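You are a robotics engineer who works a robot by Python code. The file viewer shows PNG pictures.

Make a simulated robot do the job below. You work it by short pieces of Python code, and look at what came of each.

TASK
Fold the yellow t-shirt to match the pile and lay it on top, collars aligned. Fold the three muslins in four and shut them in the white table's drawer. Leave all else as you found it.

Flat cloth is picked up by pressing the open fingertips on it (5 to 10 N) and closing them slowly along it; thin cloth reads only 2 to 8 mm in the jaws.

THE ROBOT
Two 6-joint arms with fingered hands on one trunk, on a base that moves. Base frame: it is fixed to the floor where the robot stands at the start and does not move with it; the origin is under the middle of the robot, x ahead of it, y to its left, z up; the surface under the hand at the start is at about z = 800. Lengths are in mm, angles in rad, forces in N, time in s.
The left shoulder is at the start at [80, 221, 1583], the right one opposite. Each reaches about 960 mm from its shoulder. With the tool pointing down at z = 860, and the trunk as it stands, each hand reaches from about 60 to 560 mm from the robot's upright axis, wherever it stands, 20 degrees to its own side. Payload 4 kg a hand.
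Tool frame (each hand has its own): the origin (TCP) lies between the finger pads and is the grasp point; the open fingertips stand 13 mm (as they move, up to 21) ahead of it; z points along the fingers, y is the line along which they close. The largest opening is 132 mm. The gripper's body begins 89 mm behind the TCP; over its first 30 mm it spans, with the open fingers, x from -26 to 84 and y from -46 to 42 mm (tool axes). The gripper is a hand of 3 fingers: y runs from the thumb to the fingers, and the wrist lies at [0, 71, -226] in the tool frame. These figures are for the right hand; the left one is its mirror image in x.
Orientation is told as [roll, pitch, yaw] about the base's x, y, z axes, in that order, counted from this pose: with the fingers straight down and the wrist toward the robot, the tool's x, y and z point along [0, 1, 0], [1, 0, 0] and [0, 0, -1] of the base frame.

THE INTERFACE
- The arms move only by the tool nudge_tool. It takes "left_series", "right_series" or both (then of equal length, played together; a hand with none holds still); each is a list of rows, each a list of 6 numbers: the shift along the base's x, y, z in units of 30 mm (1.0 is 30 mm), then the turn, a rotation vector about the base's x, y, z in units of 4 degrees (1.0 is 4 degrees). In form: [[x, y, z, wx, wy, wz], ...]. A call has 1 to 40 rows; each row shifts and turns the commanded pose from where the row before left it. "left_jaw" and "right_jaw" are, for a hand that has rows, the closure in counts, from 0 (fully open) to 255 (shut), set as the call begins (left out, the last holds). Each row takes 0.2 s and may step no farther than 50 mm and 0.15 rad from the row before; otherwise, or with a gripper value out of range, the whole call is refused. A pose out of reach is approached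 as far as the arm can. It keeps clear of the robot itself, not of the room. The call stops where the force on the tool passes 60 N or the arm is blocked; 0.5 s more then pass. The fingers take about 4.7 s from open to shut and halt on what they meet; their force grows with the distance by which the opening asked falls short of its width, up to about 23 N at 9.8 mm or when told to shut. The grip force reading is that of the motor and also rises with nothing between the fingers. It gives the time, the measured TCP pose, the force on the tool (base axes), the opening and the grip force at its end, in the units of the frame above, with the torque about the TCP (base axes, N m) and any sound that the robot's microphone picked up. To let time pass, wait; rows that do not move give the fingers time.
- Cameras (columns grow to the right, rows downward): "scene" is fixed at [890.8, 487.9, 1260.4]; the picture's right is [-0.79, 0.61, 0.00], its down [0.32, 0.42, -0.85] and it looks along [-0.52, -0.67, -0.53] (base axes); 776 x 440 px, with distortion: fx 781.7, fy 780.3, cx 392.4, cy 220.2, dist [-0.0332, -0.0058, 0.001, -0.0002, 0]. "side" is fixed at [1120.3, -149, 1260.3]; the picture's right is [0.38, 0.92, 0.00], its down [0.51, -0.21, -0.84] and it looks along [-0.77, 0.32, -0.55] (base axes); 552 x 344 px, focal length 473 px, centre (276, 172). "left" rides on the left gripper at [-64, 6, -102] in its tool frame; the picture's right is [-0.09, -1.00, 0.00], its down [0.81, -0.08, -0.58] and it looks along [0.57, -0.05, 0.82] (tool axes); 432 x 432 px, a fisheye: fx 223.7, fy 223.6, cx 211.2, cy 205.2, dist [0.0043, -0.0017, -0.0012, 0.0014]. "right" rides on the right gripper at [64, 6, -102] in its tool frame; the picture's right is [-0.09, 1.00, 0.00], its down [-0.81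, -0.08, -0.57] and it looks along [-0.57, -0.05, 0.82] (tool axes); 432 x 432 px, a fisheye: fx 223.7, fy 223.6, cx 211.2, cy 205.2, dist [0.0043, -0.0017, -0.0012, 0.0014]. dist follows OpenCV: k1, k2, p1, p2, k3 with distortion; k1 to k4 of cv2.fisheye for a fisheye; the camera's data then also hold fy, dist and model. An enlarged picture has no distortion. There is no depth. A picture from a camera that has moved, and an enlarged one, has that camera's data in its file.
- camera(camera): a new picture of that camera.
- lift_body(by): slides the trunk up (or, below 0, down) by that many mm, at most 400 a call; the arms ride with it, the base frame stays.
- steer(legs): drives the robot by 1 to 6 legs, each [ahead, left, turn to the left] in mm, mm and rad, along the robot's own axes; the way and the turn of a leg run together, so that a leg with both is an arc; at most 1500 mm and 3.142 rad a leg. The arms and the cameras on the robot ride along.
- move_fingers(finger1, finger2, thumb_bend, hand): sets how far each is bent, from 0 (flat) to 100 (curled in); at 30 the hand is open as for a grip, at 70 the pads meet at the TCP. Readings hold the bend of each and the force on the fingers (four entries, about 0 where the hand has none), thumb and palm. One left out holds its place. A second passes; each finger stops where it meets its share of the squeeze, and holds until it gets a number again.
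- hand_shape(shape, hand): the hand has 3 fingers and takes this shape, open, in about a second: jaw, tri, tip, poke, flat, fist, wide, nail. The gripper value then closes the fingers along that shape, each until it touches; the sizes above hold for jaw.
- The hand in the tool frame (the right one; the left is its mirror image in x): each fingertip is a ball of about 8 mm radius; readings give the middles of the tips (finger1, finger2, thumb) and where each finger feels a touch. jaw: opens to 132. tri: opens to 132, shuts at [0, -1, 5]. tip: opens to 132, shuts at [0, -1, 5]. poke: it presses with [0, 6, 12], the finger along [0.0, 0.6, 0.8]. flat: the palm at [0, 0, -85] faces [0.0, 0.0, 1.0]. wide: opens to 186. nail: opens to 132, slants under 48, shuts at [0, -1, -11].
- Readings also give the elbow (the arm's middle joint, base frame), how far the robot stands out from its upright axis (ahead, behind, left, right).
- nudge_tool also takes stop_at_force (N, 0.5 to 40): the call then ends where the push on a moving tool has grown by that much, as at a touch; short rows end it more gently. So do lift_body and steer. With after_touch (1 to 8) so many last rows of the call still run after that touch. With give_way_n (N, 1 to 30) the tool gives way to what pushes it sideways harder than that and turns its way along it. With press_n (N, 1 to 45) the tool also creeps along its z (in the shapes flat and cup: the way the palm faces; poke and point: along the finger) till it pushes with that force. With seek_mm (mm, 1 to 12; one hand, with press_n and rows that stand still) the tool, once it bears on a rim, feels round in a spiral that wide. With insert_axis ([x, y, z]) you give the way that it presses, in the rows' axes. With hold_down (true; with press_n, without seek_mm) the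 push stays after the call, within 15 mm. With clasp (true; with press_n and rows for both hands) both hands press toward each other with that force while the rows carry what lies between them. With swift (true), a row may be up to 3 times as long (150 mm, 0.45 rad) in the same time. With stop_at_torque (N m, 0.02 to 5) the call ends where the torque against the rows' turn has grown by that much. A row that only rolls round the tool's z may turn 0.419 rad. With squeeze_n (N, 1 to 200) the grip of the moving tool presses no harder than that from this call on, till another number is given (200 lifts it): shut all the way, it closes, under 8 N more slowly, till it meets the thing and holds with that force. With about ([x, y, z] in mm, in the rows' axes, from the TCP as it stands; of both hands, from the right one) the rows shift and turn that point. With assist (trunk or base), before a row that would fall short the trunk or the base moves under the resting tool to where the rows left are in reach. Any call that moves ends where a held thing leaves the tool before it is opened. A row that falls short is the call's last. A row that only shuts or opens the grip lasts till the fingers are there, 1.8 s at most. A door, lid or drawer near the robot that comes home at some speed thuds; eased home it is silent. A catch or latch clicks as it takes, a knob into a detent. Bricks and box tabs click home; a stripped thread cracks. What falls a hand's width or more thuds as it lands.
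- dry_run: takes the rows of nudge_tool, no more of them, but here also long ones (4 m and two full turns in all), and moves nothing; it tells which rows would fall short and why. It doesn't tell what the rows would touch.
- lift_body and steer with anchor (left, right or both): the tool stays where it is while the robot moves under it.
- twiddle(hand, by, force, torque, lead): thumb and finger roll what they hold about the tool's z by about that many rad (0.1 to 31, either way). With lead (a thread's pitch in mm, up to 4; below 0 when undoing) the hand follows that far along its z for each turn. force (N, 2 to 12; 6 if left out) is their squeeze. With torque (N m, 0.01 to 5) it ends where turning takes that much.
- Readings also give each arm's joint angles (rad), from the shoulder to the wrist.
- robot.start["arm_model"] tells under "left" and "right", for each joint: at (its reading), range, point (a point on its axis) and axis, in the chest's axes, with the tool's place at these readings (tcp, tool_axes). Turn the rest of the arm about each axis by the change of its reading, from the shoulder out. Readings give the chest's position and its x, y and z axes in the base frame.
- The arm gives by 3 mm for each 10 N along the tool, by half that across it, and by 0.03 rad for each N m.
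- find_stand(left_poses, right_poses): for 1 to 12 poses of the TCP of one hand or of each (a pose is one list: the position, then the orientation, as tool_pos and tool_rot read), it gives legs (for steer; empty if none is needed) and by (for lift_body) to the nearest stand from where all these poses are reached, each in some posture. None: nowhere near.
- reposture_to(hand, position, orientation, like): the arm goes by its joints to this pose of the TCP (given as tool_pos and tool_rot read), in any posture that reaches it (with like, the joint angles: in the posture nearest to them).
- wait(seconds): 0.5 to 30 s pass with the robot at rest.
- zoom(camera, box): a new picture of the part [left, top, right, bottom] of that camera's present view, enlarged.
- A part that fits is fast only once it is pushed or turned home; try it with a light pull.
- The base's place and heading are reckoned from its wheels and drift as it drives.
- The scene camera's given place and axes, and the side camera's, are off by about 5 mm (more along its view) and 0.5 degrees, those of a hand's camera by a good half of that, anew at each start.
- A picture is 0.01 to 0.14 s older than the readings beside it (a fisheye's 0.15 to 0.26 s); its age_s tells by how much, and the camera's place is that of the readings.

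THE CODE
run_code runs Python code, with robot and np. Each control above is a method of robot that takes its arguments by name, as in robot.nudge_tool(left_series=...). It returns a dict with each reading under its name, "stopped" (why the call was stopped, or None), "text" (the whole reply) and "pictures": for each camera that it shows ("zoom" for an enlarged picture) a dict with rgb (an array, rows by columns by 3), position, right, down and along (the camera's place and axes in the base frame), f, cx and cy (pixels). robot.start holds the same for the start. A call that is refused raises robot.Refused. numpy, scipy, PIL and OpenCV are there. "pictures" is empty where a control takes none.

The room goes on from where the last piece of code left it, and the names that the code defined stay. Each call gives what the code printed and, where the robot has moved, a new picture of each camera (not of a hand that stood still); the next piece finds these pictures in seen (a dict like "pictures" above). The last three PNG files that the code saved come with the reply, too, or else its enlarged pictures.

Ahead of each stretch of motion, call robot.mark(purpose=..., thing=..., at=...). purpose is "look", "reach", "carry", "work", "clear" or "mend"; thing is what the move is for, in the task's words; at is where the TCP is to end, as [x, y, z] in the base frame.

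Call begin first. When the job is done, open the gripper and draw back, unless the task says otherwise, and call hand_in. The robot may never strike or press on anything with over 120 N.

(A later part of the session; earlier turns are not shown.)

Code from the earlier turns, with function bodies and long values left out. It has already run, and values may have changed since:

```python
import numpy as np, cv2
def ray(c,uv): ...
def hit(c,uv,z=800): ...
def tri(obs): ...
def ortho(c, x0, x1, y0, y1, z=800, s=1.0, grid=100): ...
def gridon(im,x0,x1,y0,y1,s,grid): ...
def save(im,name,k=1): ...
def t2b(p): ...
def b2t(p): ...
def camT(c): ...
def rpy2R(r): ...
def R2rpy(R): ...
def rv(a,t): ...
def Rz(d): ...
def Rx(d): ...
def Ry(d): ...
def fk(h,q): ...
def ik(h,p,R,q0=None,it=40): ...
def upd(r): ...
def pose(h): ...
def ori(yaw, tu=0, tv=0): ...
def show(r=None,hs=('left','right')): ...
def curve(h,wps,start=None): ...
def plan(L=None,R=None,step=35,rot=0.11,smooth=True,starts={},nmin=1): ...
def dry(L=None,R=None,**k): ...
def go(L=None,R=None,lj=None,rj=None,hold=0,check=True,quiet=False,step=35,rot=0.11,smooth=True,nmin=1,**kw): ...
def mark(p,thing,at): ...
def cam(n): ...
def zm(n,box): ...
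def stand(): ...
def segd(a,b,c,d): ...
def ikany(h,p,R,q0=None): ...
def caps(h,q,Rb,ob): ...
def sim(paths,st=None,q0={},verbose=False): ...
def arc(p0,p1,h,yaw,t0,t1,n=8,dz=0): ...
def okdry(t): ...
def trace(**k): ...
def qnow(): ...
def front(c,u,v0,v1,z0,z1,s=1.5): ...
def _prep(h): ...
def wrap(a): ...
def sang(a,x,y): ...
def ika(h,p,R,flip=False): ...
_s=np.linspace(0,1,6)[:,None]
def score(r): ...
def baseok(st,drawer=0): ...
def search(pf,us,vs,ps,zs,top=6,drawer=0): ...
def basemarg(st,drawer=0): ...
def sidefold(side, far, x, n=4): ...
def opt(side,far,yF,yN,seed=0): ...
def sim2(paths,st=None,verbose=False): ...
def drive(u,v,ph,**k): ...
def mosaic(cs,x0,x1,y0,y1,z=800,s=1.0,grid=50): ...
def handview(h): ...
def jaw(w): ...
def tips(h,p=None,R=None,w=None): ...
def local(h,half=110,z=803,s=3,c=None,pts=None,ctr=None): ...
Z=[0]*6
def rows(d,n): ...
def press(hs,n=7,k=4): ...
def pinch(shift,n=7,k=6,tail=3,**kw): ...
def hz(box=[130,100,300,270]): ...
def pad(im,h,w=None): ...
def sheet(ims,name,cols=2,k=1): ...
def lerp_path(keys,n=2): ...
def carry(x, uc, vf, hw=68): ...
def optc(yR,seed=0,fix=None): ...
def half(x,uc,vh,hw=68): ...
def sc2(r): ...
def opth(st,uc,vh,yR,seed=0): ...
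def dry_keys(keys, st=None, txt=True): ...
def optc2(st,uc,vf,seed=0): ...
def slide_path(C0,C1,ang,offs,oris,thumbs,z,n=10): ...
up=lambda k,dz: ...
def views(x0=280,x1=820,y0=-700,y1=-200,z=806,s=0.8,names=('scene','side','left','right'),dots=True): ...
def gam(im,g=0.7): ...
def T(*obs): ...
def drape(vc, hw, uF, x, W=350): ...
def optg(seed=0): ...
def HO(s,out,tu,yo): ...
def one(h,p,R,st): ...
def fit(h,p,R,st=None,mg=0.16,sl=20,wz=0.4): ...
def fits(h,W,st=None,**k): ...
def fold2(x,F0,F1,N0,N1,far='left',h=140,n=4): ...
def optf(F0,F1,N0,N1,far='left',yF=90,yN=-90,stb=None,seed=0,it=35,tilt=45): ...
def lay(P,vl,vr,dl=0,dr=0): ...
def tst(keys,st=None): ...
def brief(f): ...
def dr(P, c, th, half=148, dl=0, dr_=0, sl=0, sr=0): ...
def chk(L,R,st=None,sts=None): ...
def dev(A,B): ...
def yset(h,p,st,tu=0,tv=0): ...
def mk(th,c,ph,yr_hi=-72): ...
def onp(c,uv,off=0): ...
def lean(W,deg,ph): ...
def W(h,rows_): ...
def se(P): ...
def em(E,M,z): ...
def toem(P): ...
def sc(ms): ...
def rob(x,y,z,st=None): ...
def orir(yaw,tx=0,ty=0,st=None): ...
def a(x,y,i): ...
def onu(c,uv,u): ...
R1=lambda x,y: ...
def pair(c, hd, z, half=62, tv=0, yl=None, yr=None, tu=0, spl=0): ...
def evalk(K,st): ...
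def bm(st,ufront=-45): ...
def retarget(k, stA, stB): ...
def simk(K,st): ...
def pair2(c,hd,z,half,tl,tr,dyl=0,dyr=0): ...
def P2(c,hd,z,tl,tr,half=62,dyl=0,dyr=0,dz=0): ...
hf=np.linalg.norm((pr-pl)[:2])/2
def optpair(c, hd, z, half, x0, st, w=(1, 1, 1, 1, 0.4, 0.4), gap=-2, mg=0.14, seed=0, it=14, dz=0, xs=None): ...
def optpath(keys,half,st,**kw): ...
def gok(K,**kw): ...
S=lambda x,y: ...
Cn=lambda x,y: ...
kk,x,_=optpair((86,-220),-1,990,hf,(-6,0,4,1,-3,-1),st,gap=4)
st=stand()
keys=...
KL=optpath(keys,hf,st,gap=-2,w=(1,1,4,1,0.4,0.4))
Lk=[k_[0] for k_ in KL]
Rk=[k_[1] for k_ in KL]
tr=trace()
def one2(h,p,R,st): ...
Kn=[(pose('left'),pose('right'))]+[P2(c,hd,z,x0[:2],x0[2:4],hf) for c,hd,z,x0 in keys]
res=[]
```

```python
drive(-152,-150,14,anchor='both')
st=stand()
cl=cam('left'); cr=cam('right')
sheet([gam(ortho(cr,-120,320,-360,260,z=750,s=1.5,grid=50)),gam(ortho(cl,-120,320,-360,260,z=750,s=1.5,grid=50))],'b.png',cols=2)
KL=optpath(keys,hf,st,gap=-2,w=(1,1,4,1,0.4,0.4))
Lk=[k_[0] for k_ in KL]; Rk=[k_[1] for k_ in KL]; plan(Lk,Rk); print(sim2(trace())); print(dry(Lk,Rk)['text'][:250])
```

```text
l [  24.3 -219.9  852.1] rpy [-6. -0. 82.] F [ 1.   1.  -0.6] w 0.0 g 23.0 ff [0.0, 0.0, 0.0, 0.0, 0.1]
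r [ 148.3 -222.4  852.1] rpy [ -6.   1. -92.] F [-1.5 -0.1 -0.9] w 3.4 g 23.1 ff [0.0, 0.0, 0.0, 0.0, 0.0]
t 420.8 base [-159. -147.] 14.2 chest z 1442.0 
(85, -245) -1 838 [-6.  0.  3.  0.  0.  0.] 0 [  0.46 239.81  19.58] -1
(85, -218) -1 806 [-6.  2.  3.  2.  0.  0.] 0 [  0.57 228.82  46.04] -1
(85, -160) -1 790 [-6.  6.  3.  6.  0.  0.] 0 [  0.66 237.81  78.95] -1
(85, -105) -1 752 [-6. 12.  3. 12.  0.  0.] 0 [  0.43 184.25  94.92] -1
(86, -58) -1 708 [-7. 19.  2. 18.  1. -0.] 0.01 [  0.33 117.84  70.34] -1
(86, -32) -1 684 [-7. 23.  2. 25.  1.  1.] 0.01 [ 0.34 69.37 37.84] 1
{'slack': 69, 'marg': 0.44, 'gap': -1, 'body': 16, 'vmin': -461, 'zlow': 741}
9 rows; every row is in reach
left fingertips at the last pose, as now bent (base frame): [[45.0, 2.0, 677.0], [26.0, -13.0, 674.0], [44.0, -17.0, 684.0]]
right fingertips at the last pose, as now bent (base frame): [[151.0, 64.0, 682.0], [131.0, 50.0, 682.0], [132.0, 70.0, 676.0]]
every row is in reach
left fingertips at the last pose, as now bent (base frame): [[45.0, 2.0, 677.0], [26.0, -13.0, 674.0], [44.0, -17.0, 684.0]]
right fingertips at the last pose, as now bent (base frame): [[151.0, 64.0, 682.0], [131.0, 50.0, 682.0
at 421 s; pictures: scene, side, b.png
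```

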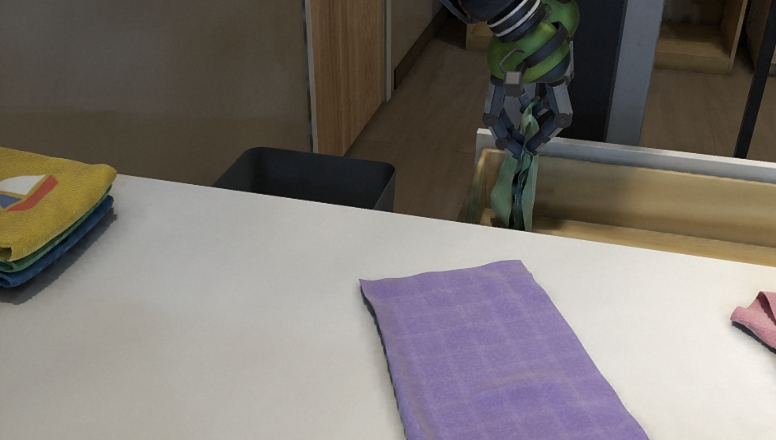

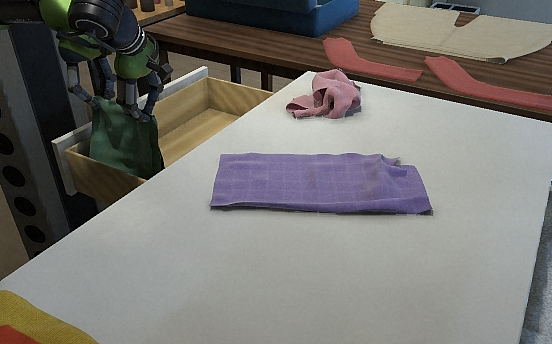

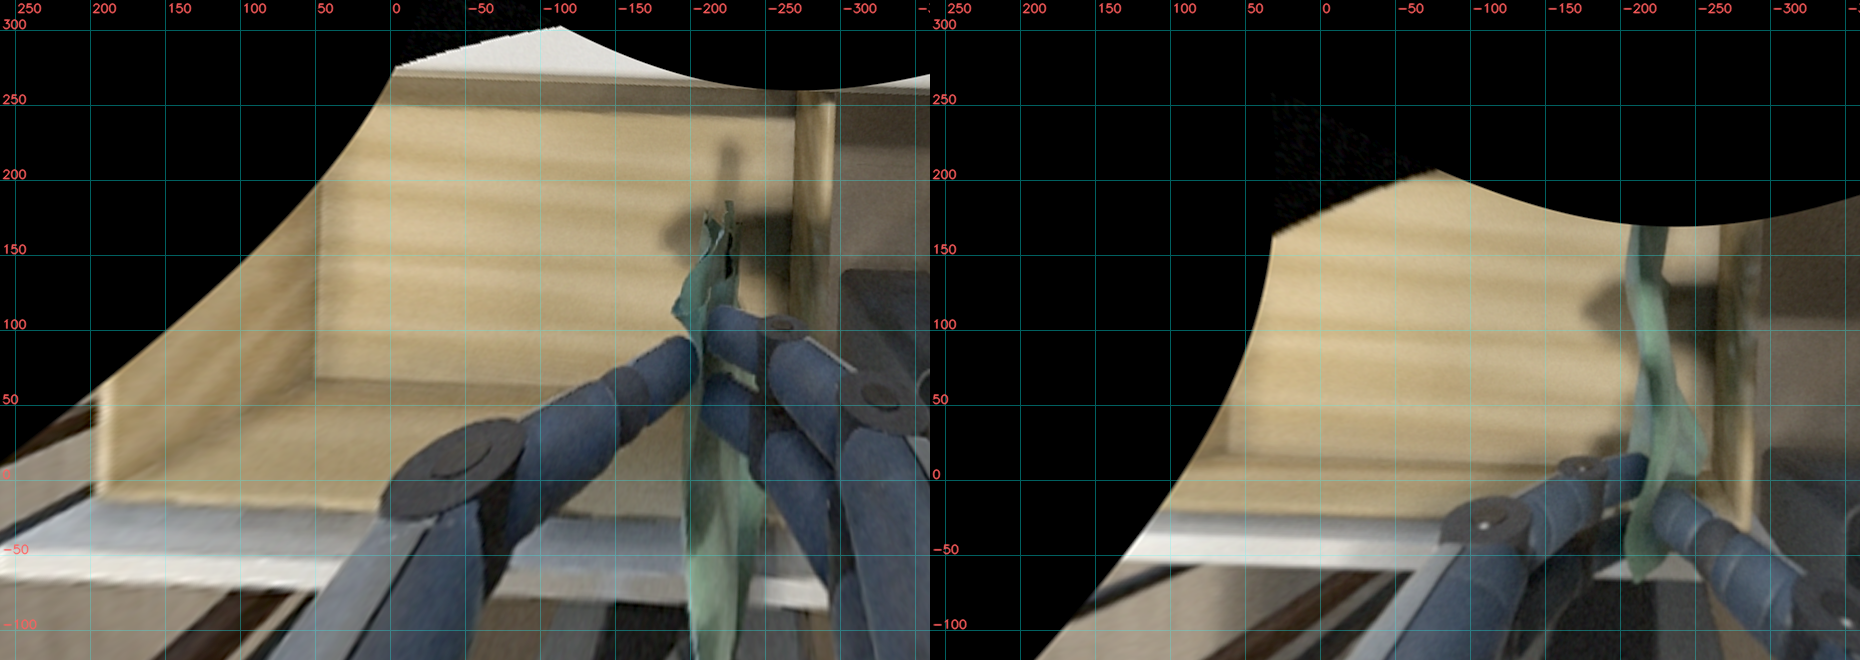

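```python
KL=[P2(c,-1.3,z,tl,tr,hf) for c,z,tl,tr in [((86,-240),838,(-5,0),(4,0)),((87,-215),806,(-5,2),(4,2)),((88,-160),790,(-4,6),(4,6)),((89,-105),752,(-3,11),(4,12)),((90,-58),708,(-3,16),(3.5,19)),((91,-32),685,(-3,19),(3.5,24))]]
mark('carry','green muslin',(91,-32,685))
gok(KL[:3],step=20)
gok(KL[3:],step=20,stop_at_force=7)
cl=cam('left'); cr=cam('right')
sheet([gam(cl['rgb']),gam(cr['rgb'])],'a.png',cols=2,k=2)
```

```text
{'slack': 229, 'marg': 0.45, 'gap': -3, 'body': 18, 'vmin': -456, 'zlow': 856}
l [  26.1 -157.6  789.9] rpy [-4.  6. 89.] F [ 0.7  0.9 -0.1] w 0.0 g 23.2 ff [0.0, 0.0, 0.0, 0.1, 0.1]
r [ 149.7 -161.   790.4] rpy [ -4.  -6. -91.] F [-0.8 -0.5 -0.7] w 3.4 g 22.7 ff [0.0, 0.1, 0.1, 0.1, 0.0]
t 424.0 base [-159. -147.] 14.2 chest z 1442.0 
{'slack': 69, 'marg': 0.44, 'gap': -6, 'body': 39, 'vmin': -457, 'zlow': 742}
l [ 29.2 -30.1 685.1] rpy [-3. 19. 88.] F [0.6 0.7 0. ] w 0.0 g 23.0 ff [0.0, 0.1, 0.0, 0.0, 0.1]
r [152.8 -33.5 684.8] rpy [ -4. -24. -91.] F [-0.6 -0.5  0.5] w 3.4 g 22.9 ff [0.1, 0.1, 0.1, 0.0, 0.0]
t 431.2 base [-159. -147.] 14.1 chest z 1442.0
at 431 s; pictures: scene, right, left, side, a.png
```

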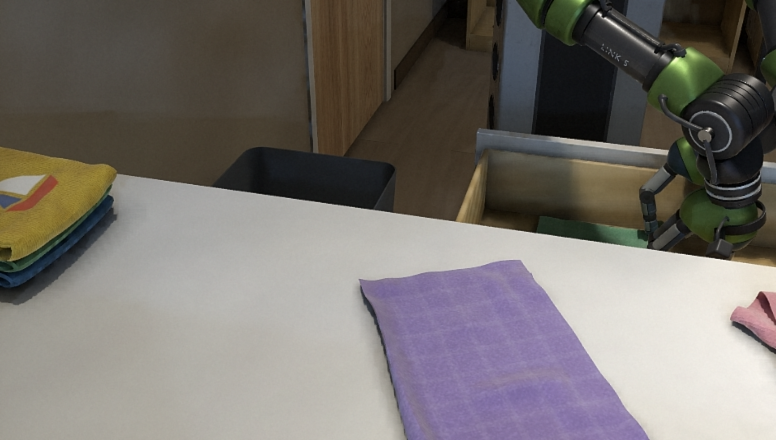

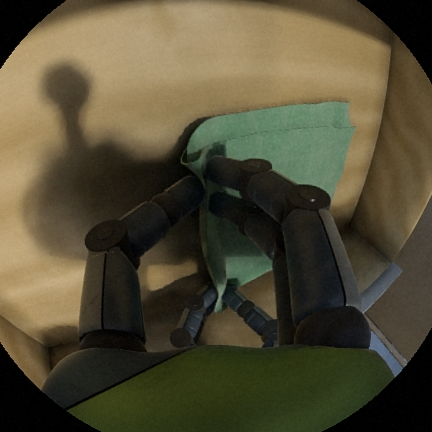

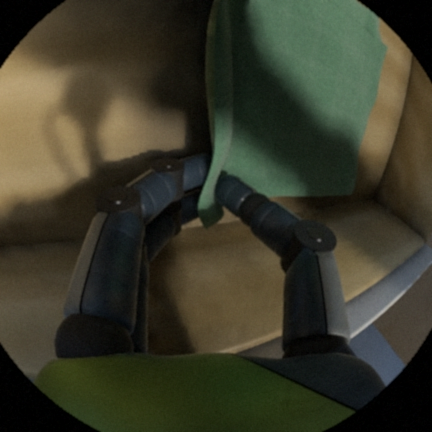

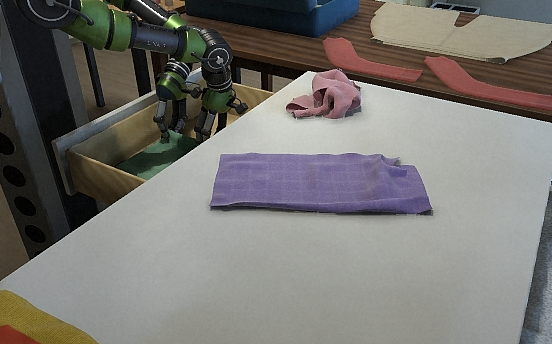

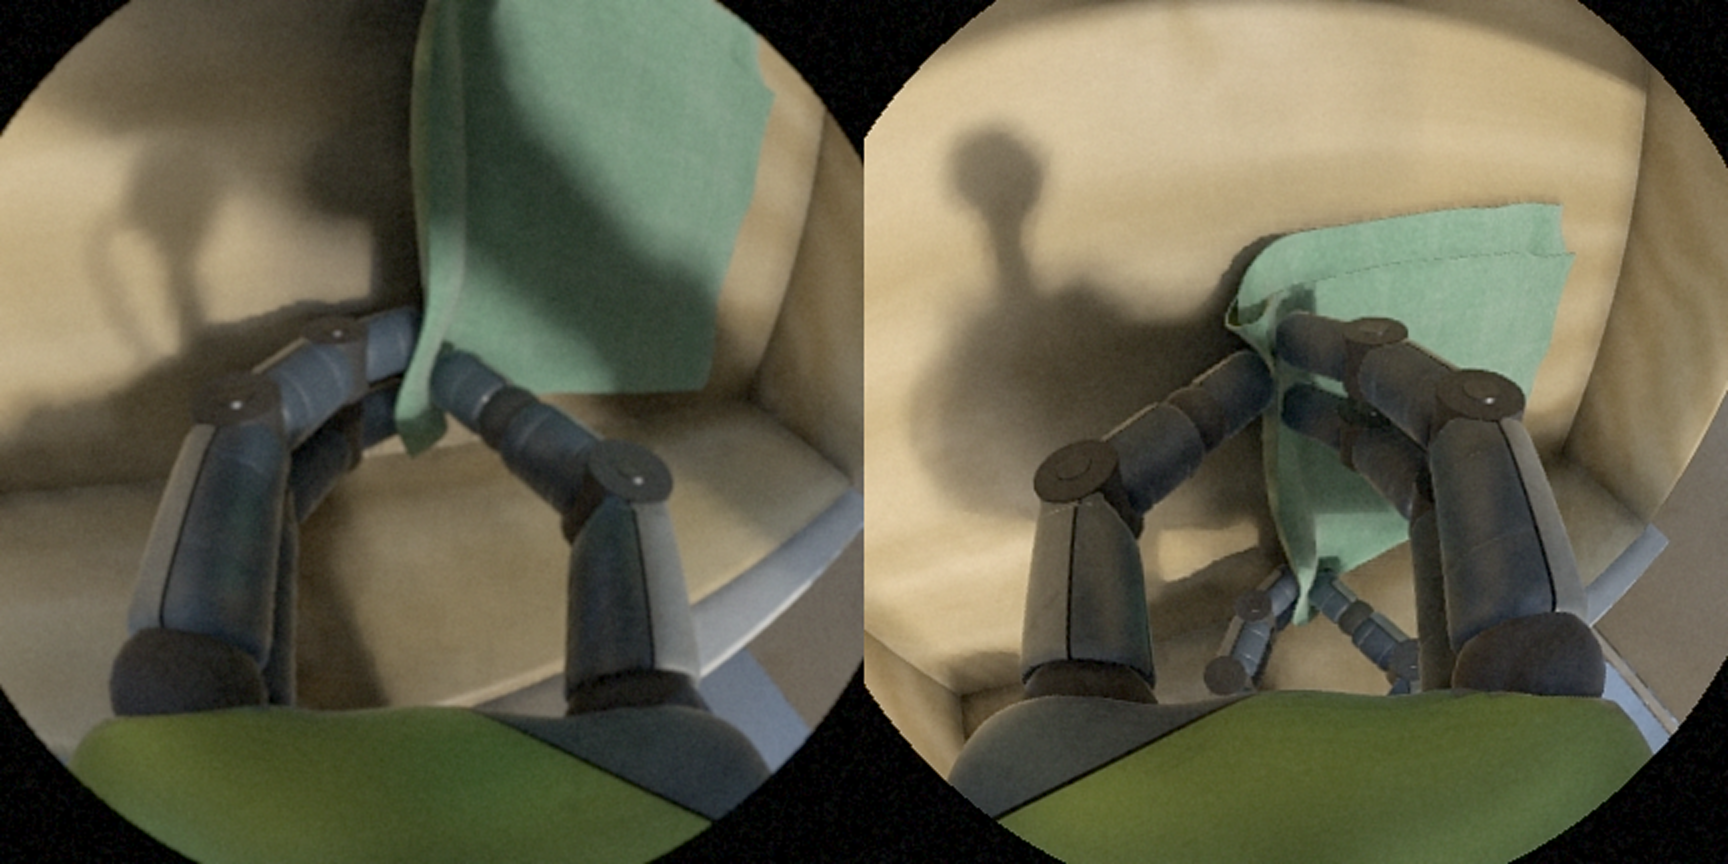

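```python
mark('clear','green muslin',(100,0,885))
upd(robot.nudge_tool(left_series=rows((0,3,-2),2)+[Z]*2,right_series=rows((0,3,-2),2)+[Z]*2,left_jaw=jaw(22),right_jaw=jaw(22)))
KO=[P2(c,-1.3,z,tl,tr,h_) for c,z,tl,tr,h_ in [((91,-10),691,(-3,19),(3.5,23),hf),((91,2),730,(-3,15),(3.5,18),hf),((96,-10),810,(-5,6),(3.5,8),hf+3),((112,-50),890,(-7,0),(2,0),hf+7)]]
gok(KO,step=25)
cl=cam('left'); cr=cam('right')
sheet([gam(ortho(cr,-50,270,-310,90,z=658,s=2.2,grid=50)),gam(ortho(cl,-50,270,-310,90,z=658,s=2.2,grid=50))],'b.png',cols=2)
```

```text
{'slack': 66, 'marg': 0.28, 'gap': -6, 'body': 41, 'vmin': -421, 'zlow': 740}
l [ 42.6 -48.4 890.9] rpy [-7.  0. 89.] F [ 1.   0.9 -0.5] w 22.9 g 0.1 ff [0.0, 0.0, 0.0, 0.0, 0.0]
r [180.5 -52.  889.6] rpy [ -2.   0. -91.] F [-0.5 -0.2 -0.9] w 23.1 g 0.0 ff [0.0, 0.0, 0.0, 0.1, 0.0]
t 435.7 base [-159. -147.] 14.2 chest z 1442.0
at 436 s; pictures: scene, right, left, side, b.png
```

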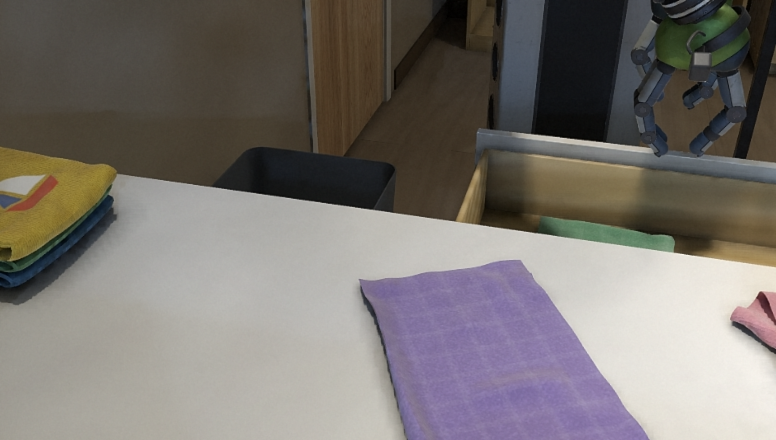

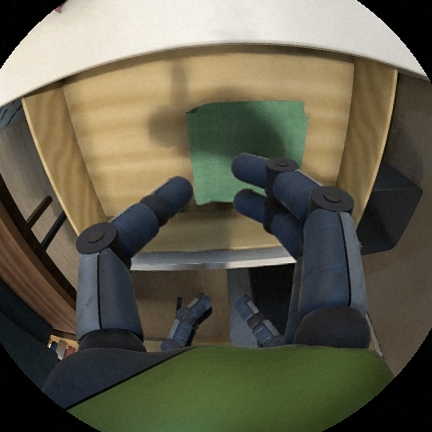

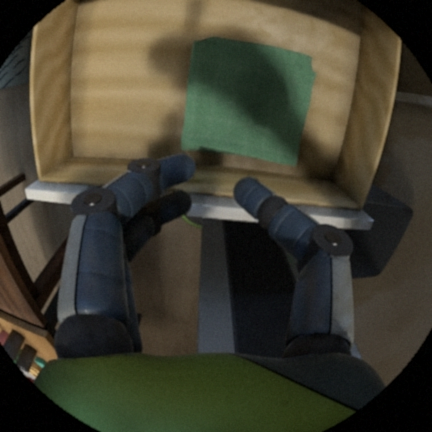

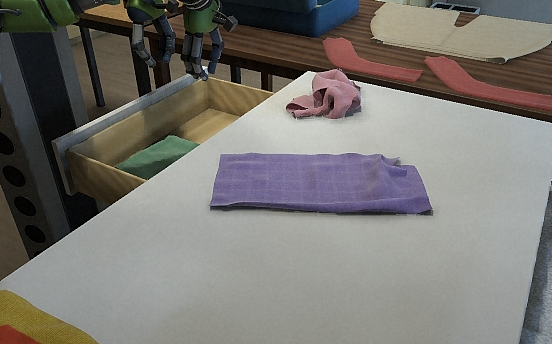

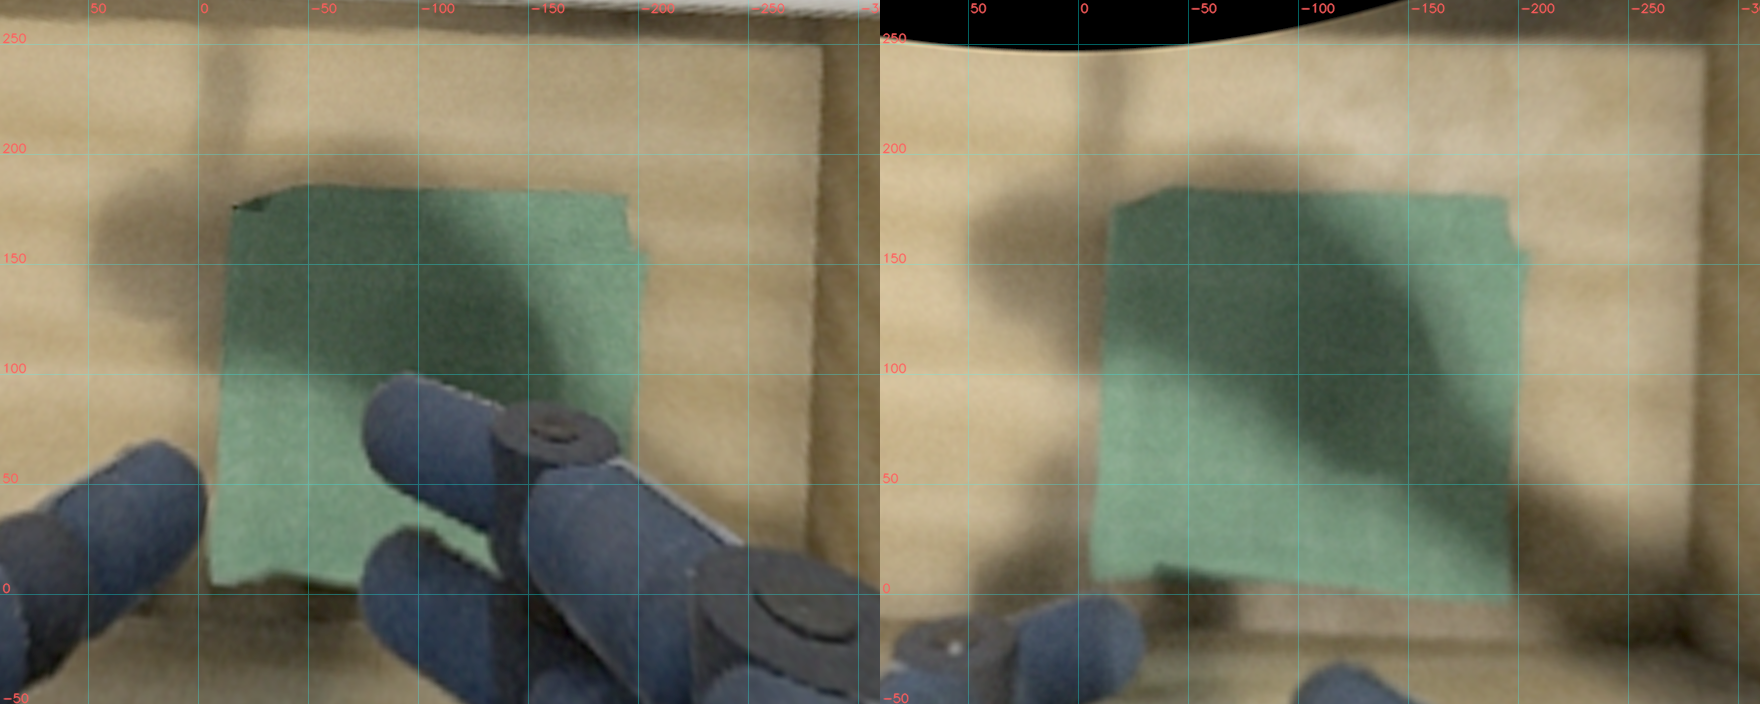

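```python
stP=(-95,-70,-15,1442); print(bm(stP))
mark('reach','purple muslin',(513,-200,880))
drive(*stP[:3])
st=stand(); print(bm(st))
keys=[((300,-120),-35,910,(-6,0,2,0,0,0)),((455,-180),-55,900,(-6,-8,3,-6,6,0)),((508,-197),-63,868,(-4,-4,4,-3,4,0))]
KP=optpath(keys,63,st,gap=2)
Lk=[k_[0] for k_ in KP]; Rk=[k_[1] for k_ in KP]; plan(Lk,Rk); print(sim2(trace())); print(dry(Lk,Rk)['text'][:250])
kk,x,fv=optpair((513,-200),-63.5,818,61,(0,0,0,0,0,0),st,gap=-14,w=(2,2,2,2,0.1,0.1)); print(x.round(),fv,evalk([kk],st).round(2),simk([kk],st))
print(simk([P2((513,-200),-63.5,818,(0,0),(0,0),61)],st))
```

```text
(160, 48)
l [131.8 -77.9 890.5] rpy [-7.  0. 60.] F [ 1.1  0.8 -0.3] w 22.9 g 0.0 ff [0.1, 0.1, 0.0, 0.1, 0.0]
r [ 251.2 -146.6  889.1] rpy [  -2.   -0. -120.] F [-0.5  0.3 -0.4] w 23.1 g 0.1 ff [0.1, 0.0, 0.0, 0.0, 0.1]
t 437.4 base [-90. -69.] -14.9 chest z 1442.0 
(156, 43)
(300, -120) -35 910 [-7.  1.  3. -1.  1. -0.] 0.01 [  0.26 218.23  71.09] 3
(455, -180) -55 900 [ -6. -10.   2.  -6.   9.   0.] 0.02 [  0.16 131.23 129.32] 4
(508, -197) -63 868 [-5. -5.  5. -4. 10. -2.] 0.04 [1.5000e-01 7.6680e+01 1.5603e+02] 6
{'slack': 77, 'marg': 0.14, 'gap': 0, 'body': 54, 'vmin': -368, 'zlow': 934}
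11 rows; every row is in reach
left fingertips at the last pose, as now bent (base frame): [[485.0, 190.0, 866.0], [462.0, 197.0, 863.0], [462.0, 156.0, 863.0]]
right fingertips at the last pose, as now bent (base frame): [[582.0, 98.0, 861.0], [561.0, 108.0, 863.0], [590.0, 138.0, 866.0]]
every row is in reach
left fingertips at the last pose, as now bent (base frame): [[485.0, 190.0, 866.0], [462.0, 197.0, 863.0], [462.0, 156.0, 863.0]]
right fingertips at the last pose, as now bent (base frame): [[582.0, 98.0, 861.0], [561.0, 108.0,
[-1. -0.  1. -0.  7.  2.] 0.0318883957110883 [[  0.23  43.41 171.79]
 [  0.53  41.25 167.58]] {'slack': 41, 'marg': 0.23, 'gap': -12, 'body': 95, 'vmin': -358, 'zlow': 885}
{'slack': 34, 'marg': 0.18, 'gap': -20, 'body': 93, 'vmin': -358, 'zlow': 885}
at 437 s; pictures: scene, right, left, side
```

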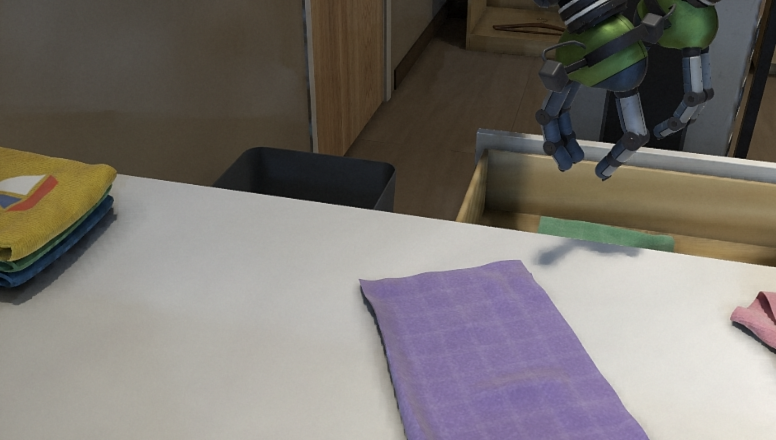

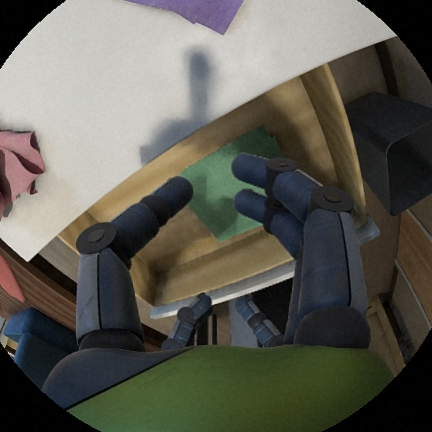

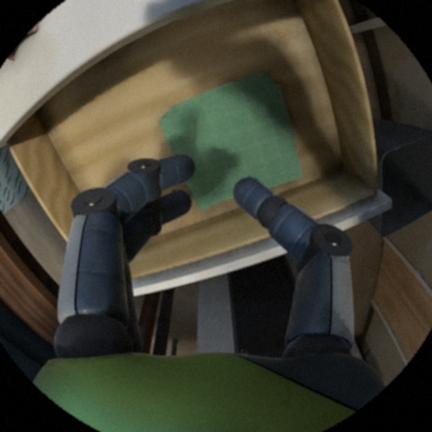

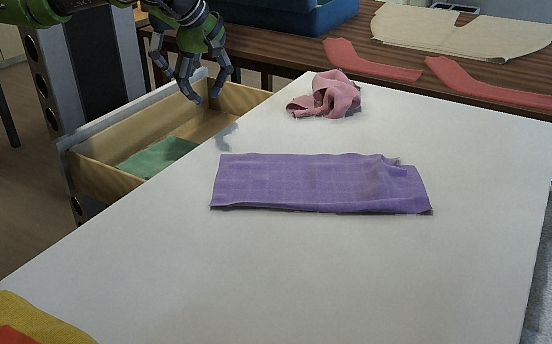

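```python
gok(KP,lj=jaw(30),rj=jaw(30))
cl=cam('left'); cr=cam('right')
sheet([gam(ortho(cl,290,750,-400,0,z=806,s=2,grid=50)),gam(ortho(cr,290,750,-400,0,z=806,s=2,grid=50))],'b.png',cols=2)
sheet([gam(local('left',half=80,z=805,s=4.5)),gam(local('right',half=80,z=807,s=4.5))],'a.png',cols=2)
```

```text
{'slack': 77, 'marg': 0.14, 'gap': 0, 'body': 54, 'vmin': -368, 'zlow': 934}
l [ 478.5 -142.2  868.5] rpy [-6. -4. 37.] F [ 0.5  0.7 -0.3] w 29.9 g 0.0 ff [0.1, 0.0, 0.0, 0.1, 0.1]
r [ 535.1 -254.1  868.3] rpy [  -5.    4. -155.] F [-1.1  0.3 -1. ] w 30.7 g 0.0 ff [0.0, 0.0, 0.0, 0.1, 0.1]
t 440.2 base [-90. -69.] -14.9 chest z 1442.0
at 440 s; pictures: scene, right, left, side, b.png, a.png
```

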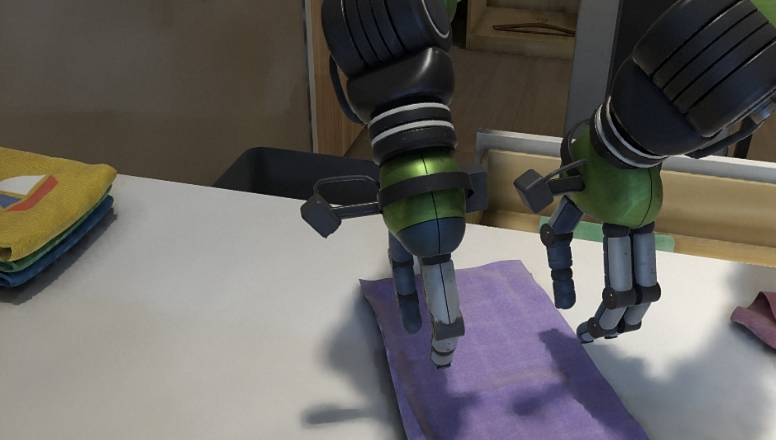

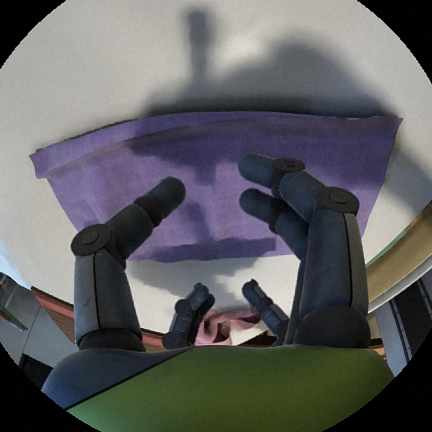

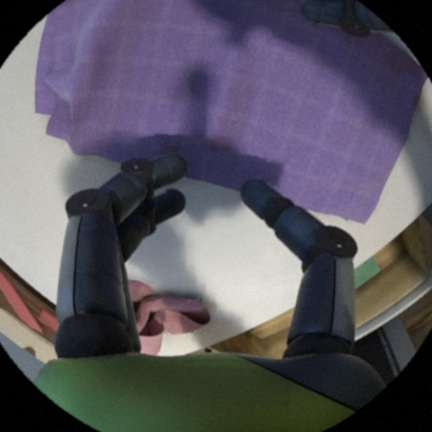

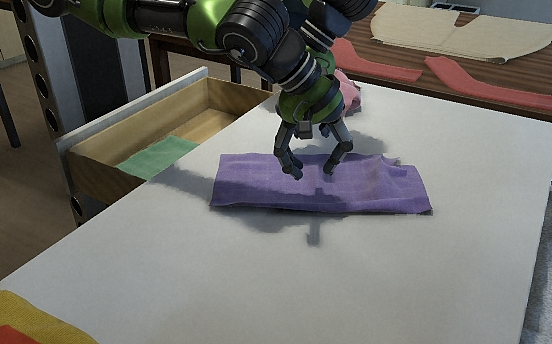

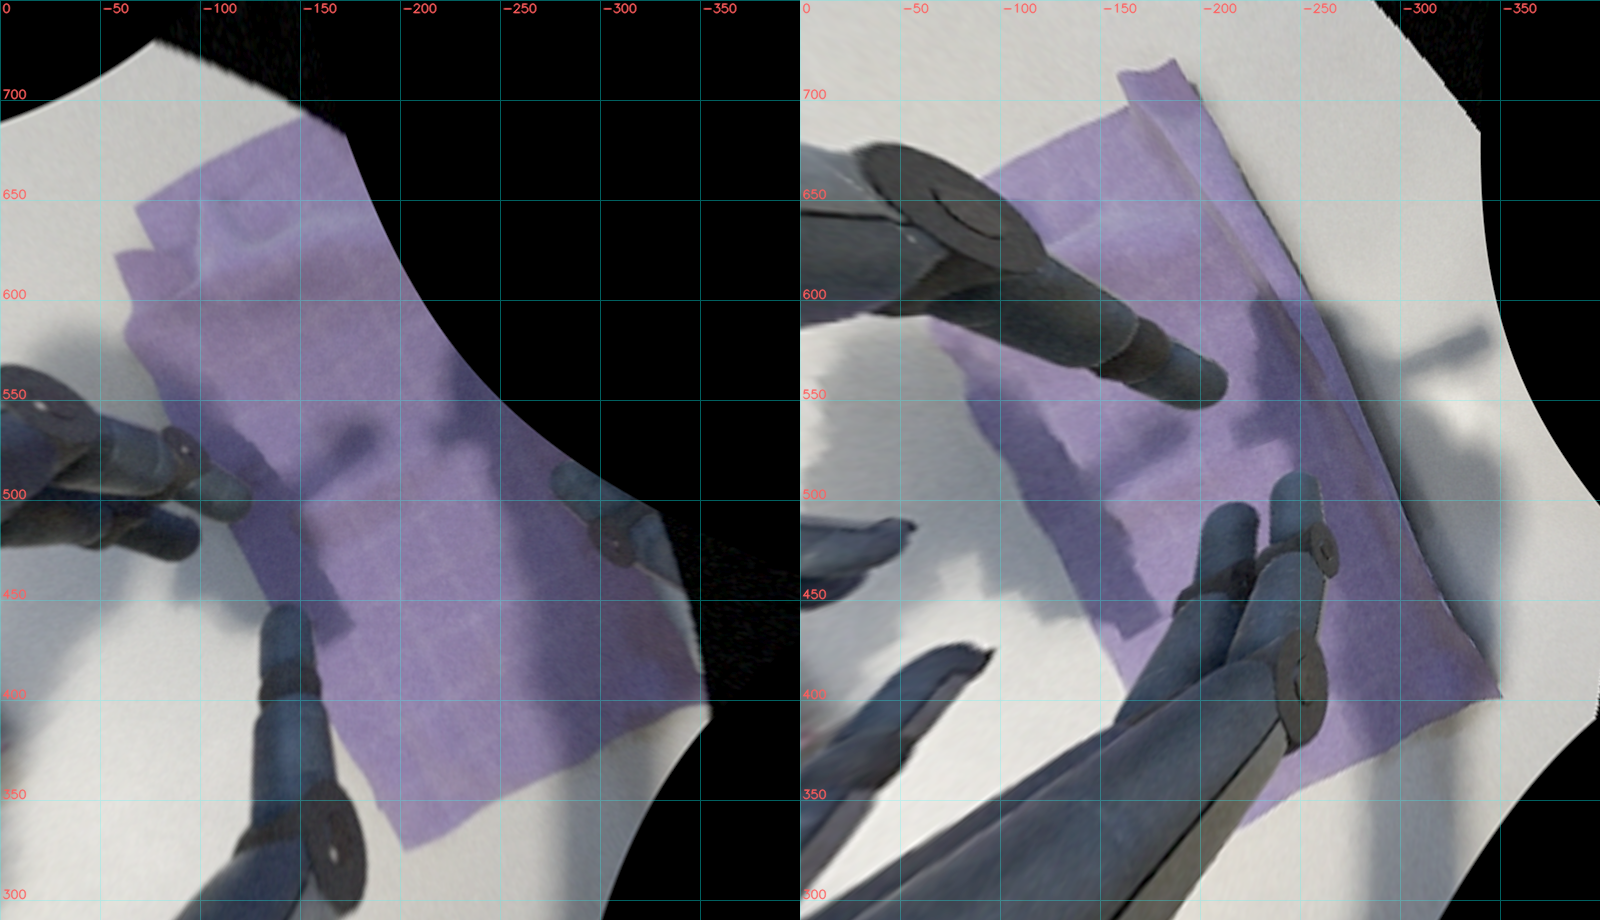

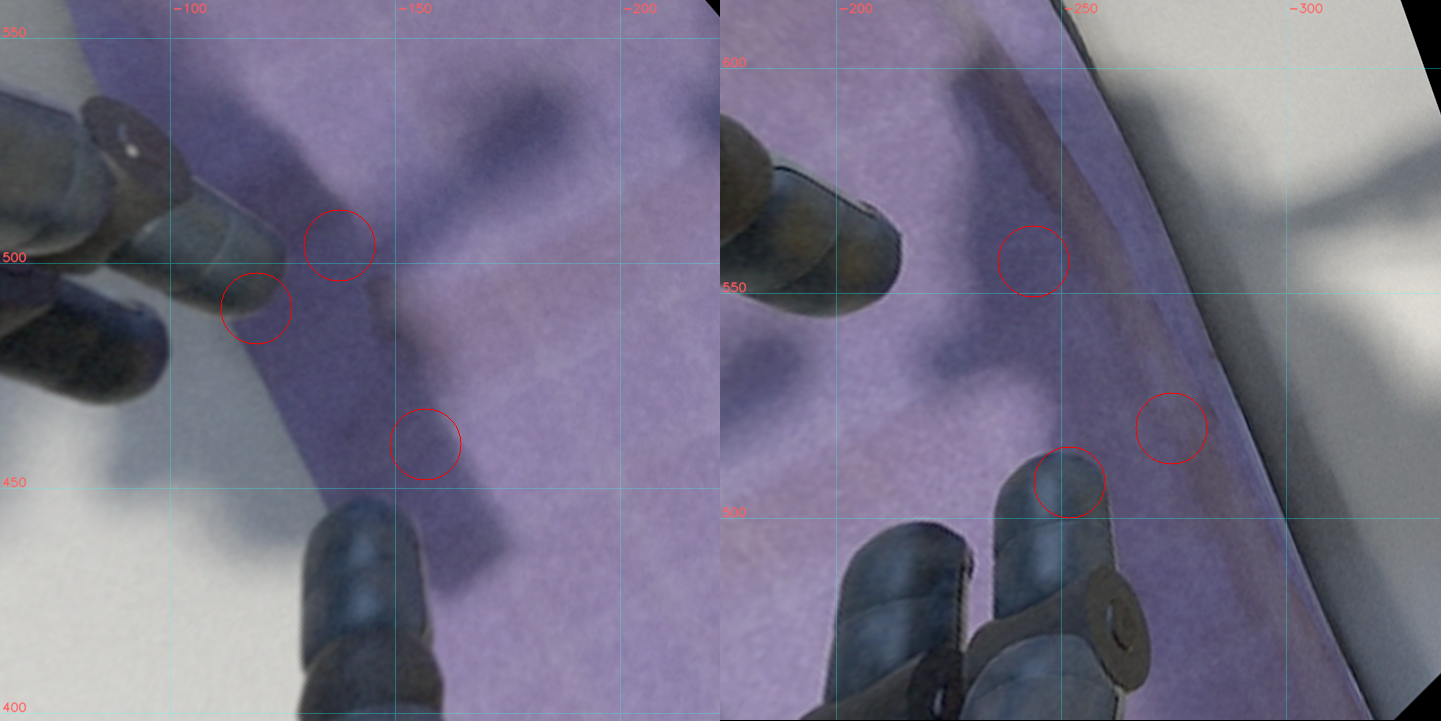

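```python
pl=np.array([498.5,-148.5]); pr=np.array([550,-258.5]); c=(pl+pr)/2; hfP=np.linalg.norm(pr-pl)/2; hd=np.degrees(np.arctan2(*(pr-pl)[::-1])); print(c,hfP,hd)
KP=[P2(c,hd,840,(-2.5,-1),(2.5,-1),hfP+1,7,0),P2(c,hd,822,(-1.5,0),(1.5,0),hfP,6,0)]
gok(KP,step=15)
sheet([gam(local('left',half=60,z=805,s=6)),gam(local('right',half=60,z=807,s=6))],'a.png',cols=2)
```

```text
[ 524.25 -203.5 ] 60.72942038254605 -64.91186087407303
{'slack': 33, 'marg': 0.15, 'gap': -12, 'body': 88, 'vmin': -369, 'zlow': 889}
l [ 498.6 -148.2  821.3] rpy [-1. -0. 31.] F [0.6 0.6 0.4] w 29.9 g 0.1 ff [0.0, 0.0, 0.0, 0.1, 0.0]
r [ 551.4 -258.4  821.5] rpy [  -1.   -0. -155.] F [-0.9 -0.1  0.2] w 30.7 g 0.0 ff [0.1, 0.0, 0.0, 0.0, 0.0]
t 441.6 base [-90. -69.] -14.9 chest z 1442.0
at 442 s; pictures: scene, right, left, side, a.png
```

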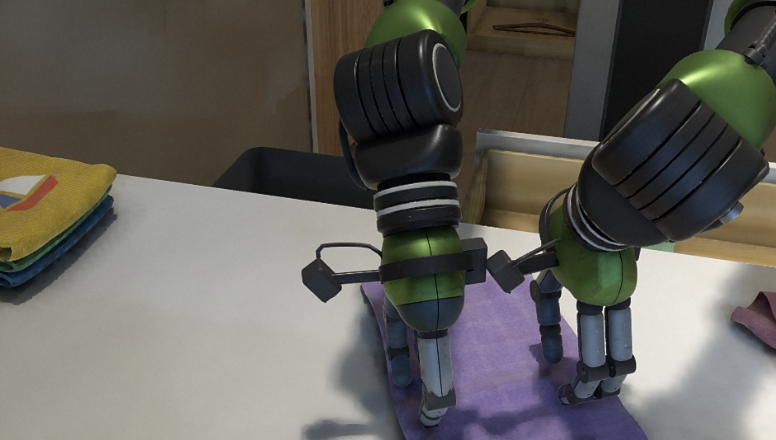

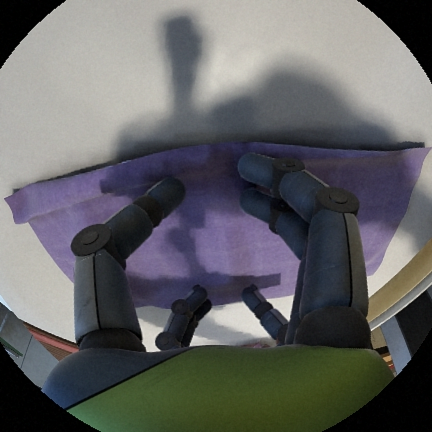

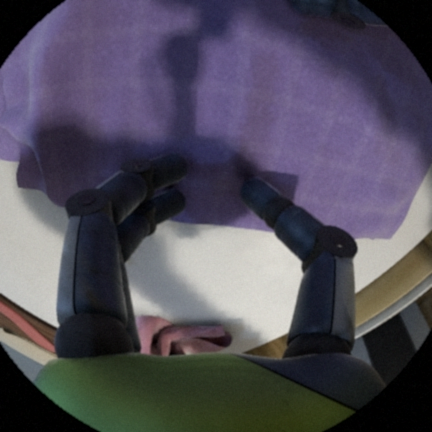

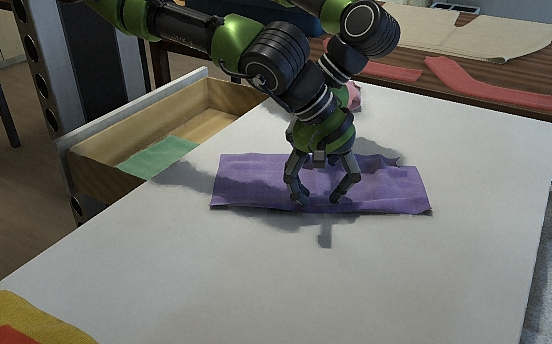

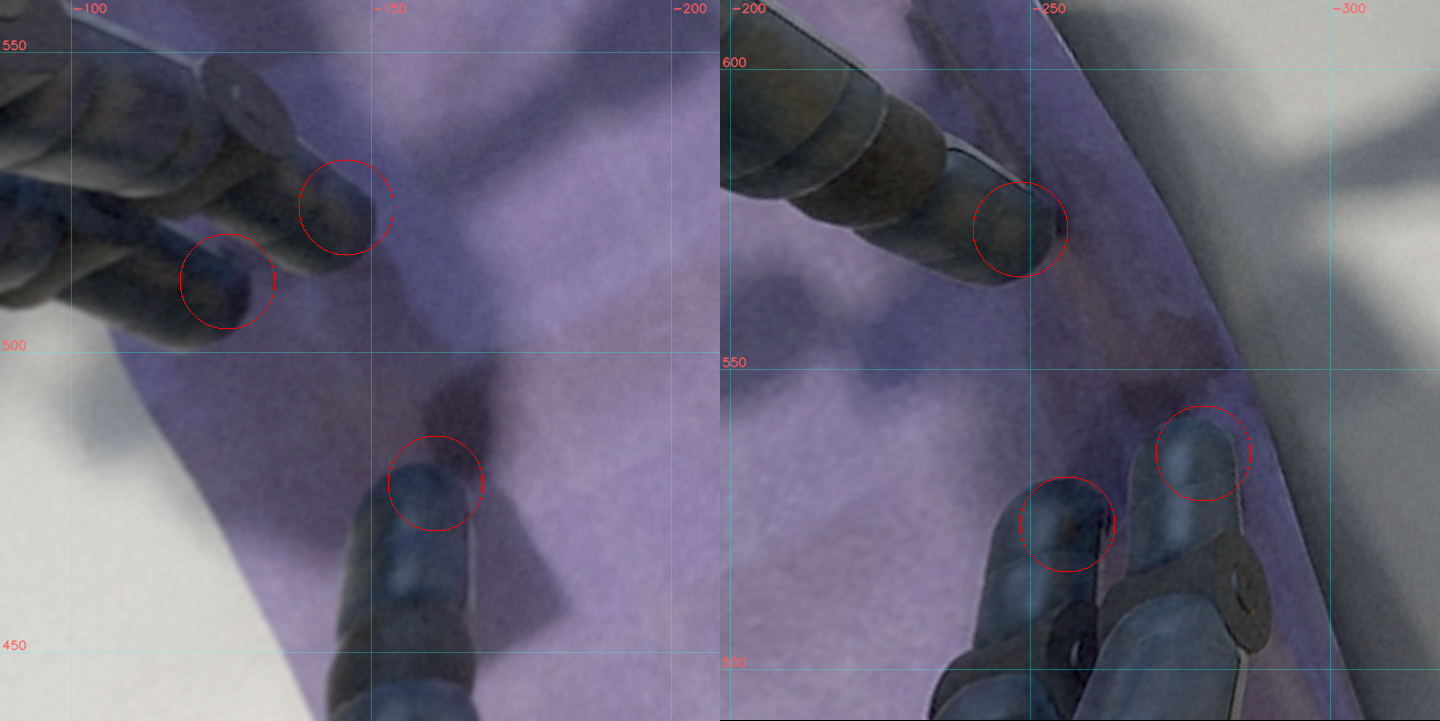

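```python
press(['left','right'],7,3)
pinch({'left':(0,0,0),'right':(0,0,0)},k=2,tail=7); show()
mark('work','purple muslin',(524,-203,1000))
gok([P2(c,hd,865,(-3.5,-3),(3.5,-2),hfP,9,0)],step=15)
z1=zm('scene',[330,230,700,440]); z2=zm('left',[100,100,330,330])
sheet([gam(z1['rgb']),gam(z2['rgb'])],'a.png',cols=2,k=1.5)
```

```text
l [ 500.4 -149.5  815.3] rpy [-2.  0. 31.] F [1.5 0.1 6.9] w 0.0 g 22.7 ff [0.1, 0.0, 0.1, 0.0, 0.0]
r [ 552.1 -258.5  815.8] rpy [  -1.    0. -155.] F [-2.4  1.5  7.1] w 0.0 g 23.0 ff [0.1, 0.0, 0.0, 0.0, 0.0]
t 446.6 base [-90. -69.] -14.9 chest z 1442.0 
{'slack': 28, 'marg': 0.14, 'gap': -13, 'body': 95, 'vmin': -366, 'zlow': 882}
l [ 497.3 -147.8  861.3] rpy [-4. -2. 34.] F [ 1.8 -1.2 -0.2] w 0.0 g 22.6 ff [0.1, 0.0, 0.1, 0.1, 0.1]
r [ 548.7 -258.2  861.7] rpy [  -3.    2. -155.] F [-1.8  1.3 -1.2] w 0.0 g 22.9 ff [0.1, 0.0, 0.0, 0.0, 0.1]
t 447.9 base [-90. -69.] -14.9 chest z 1441.9
at 448 s; pictures: scene, right, left, side, a.png
```

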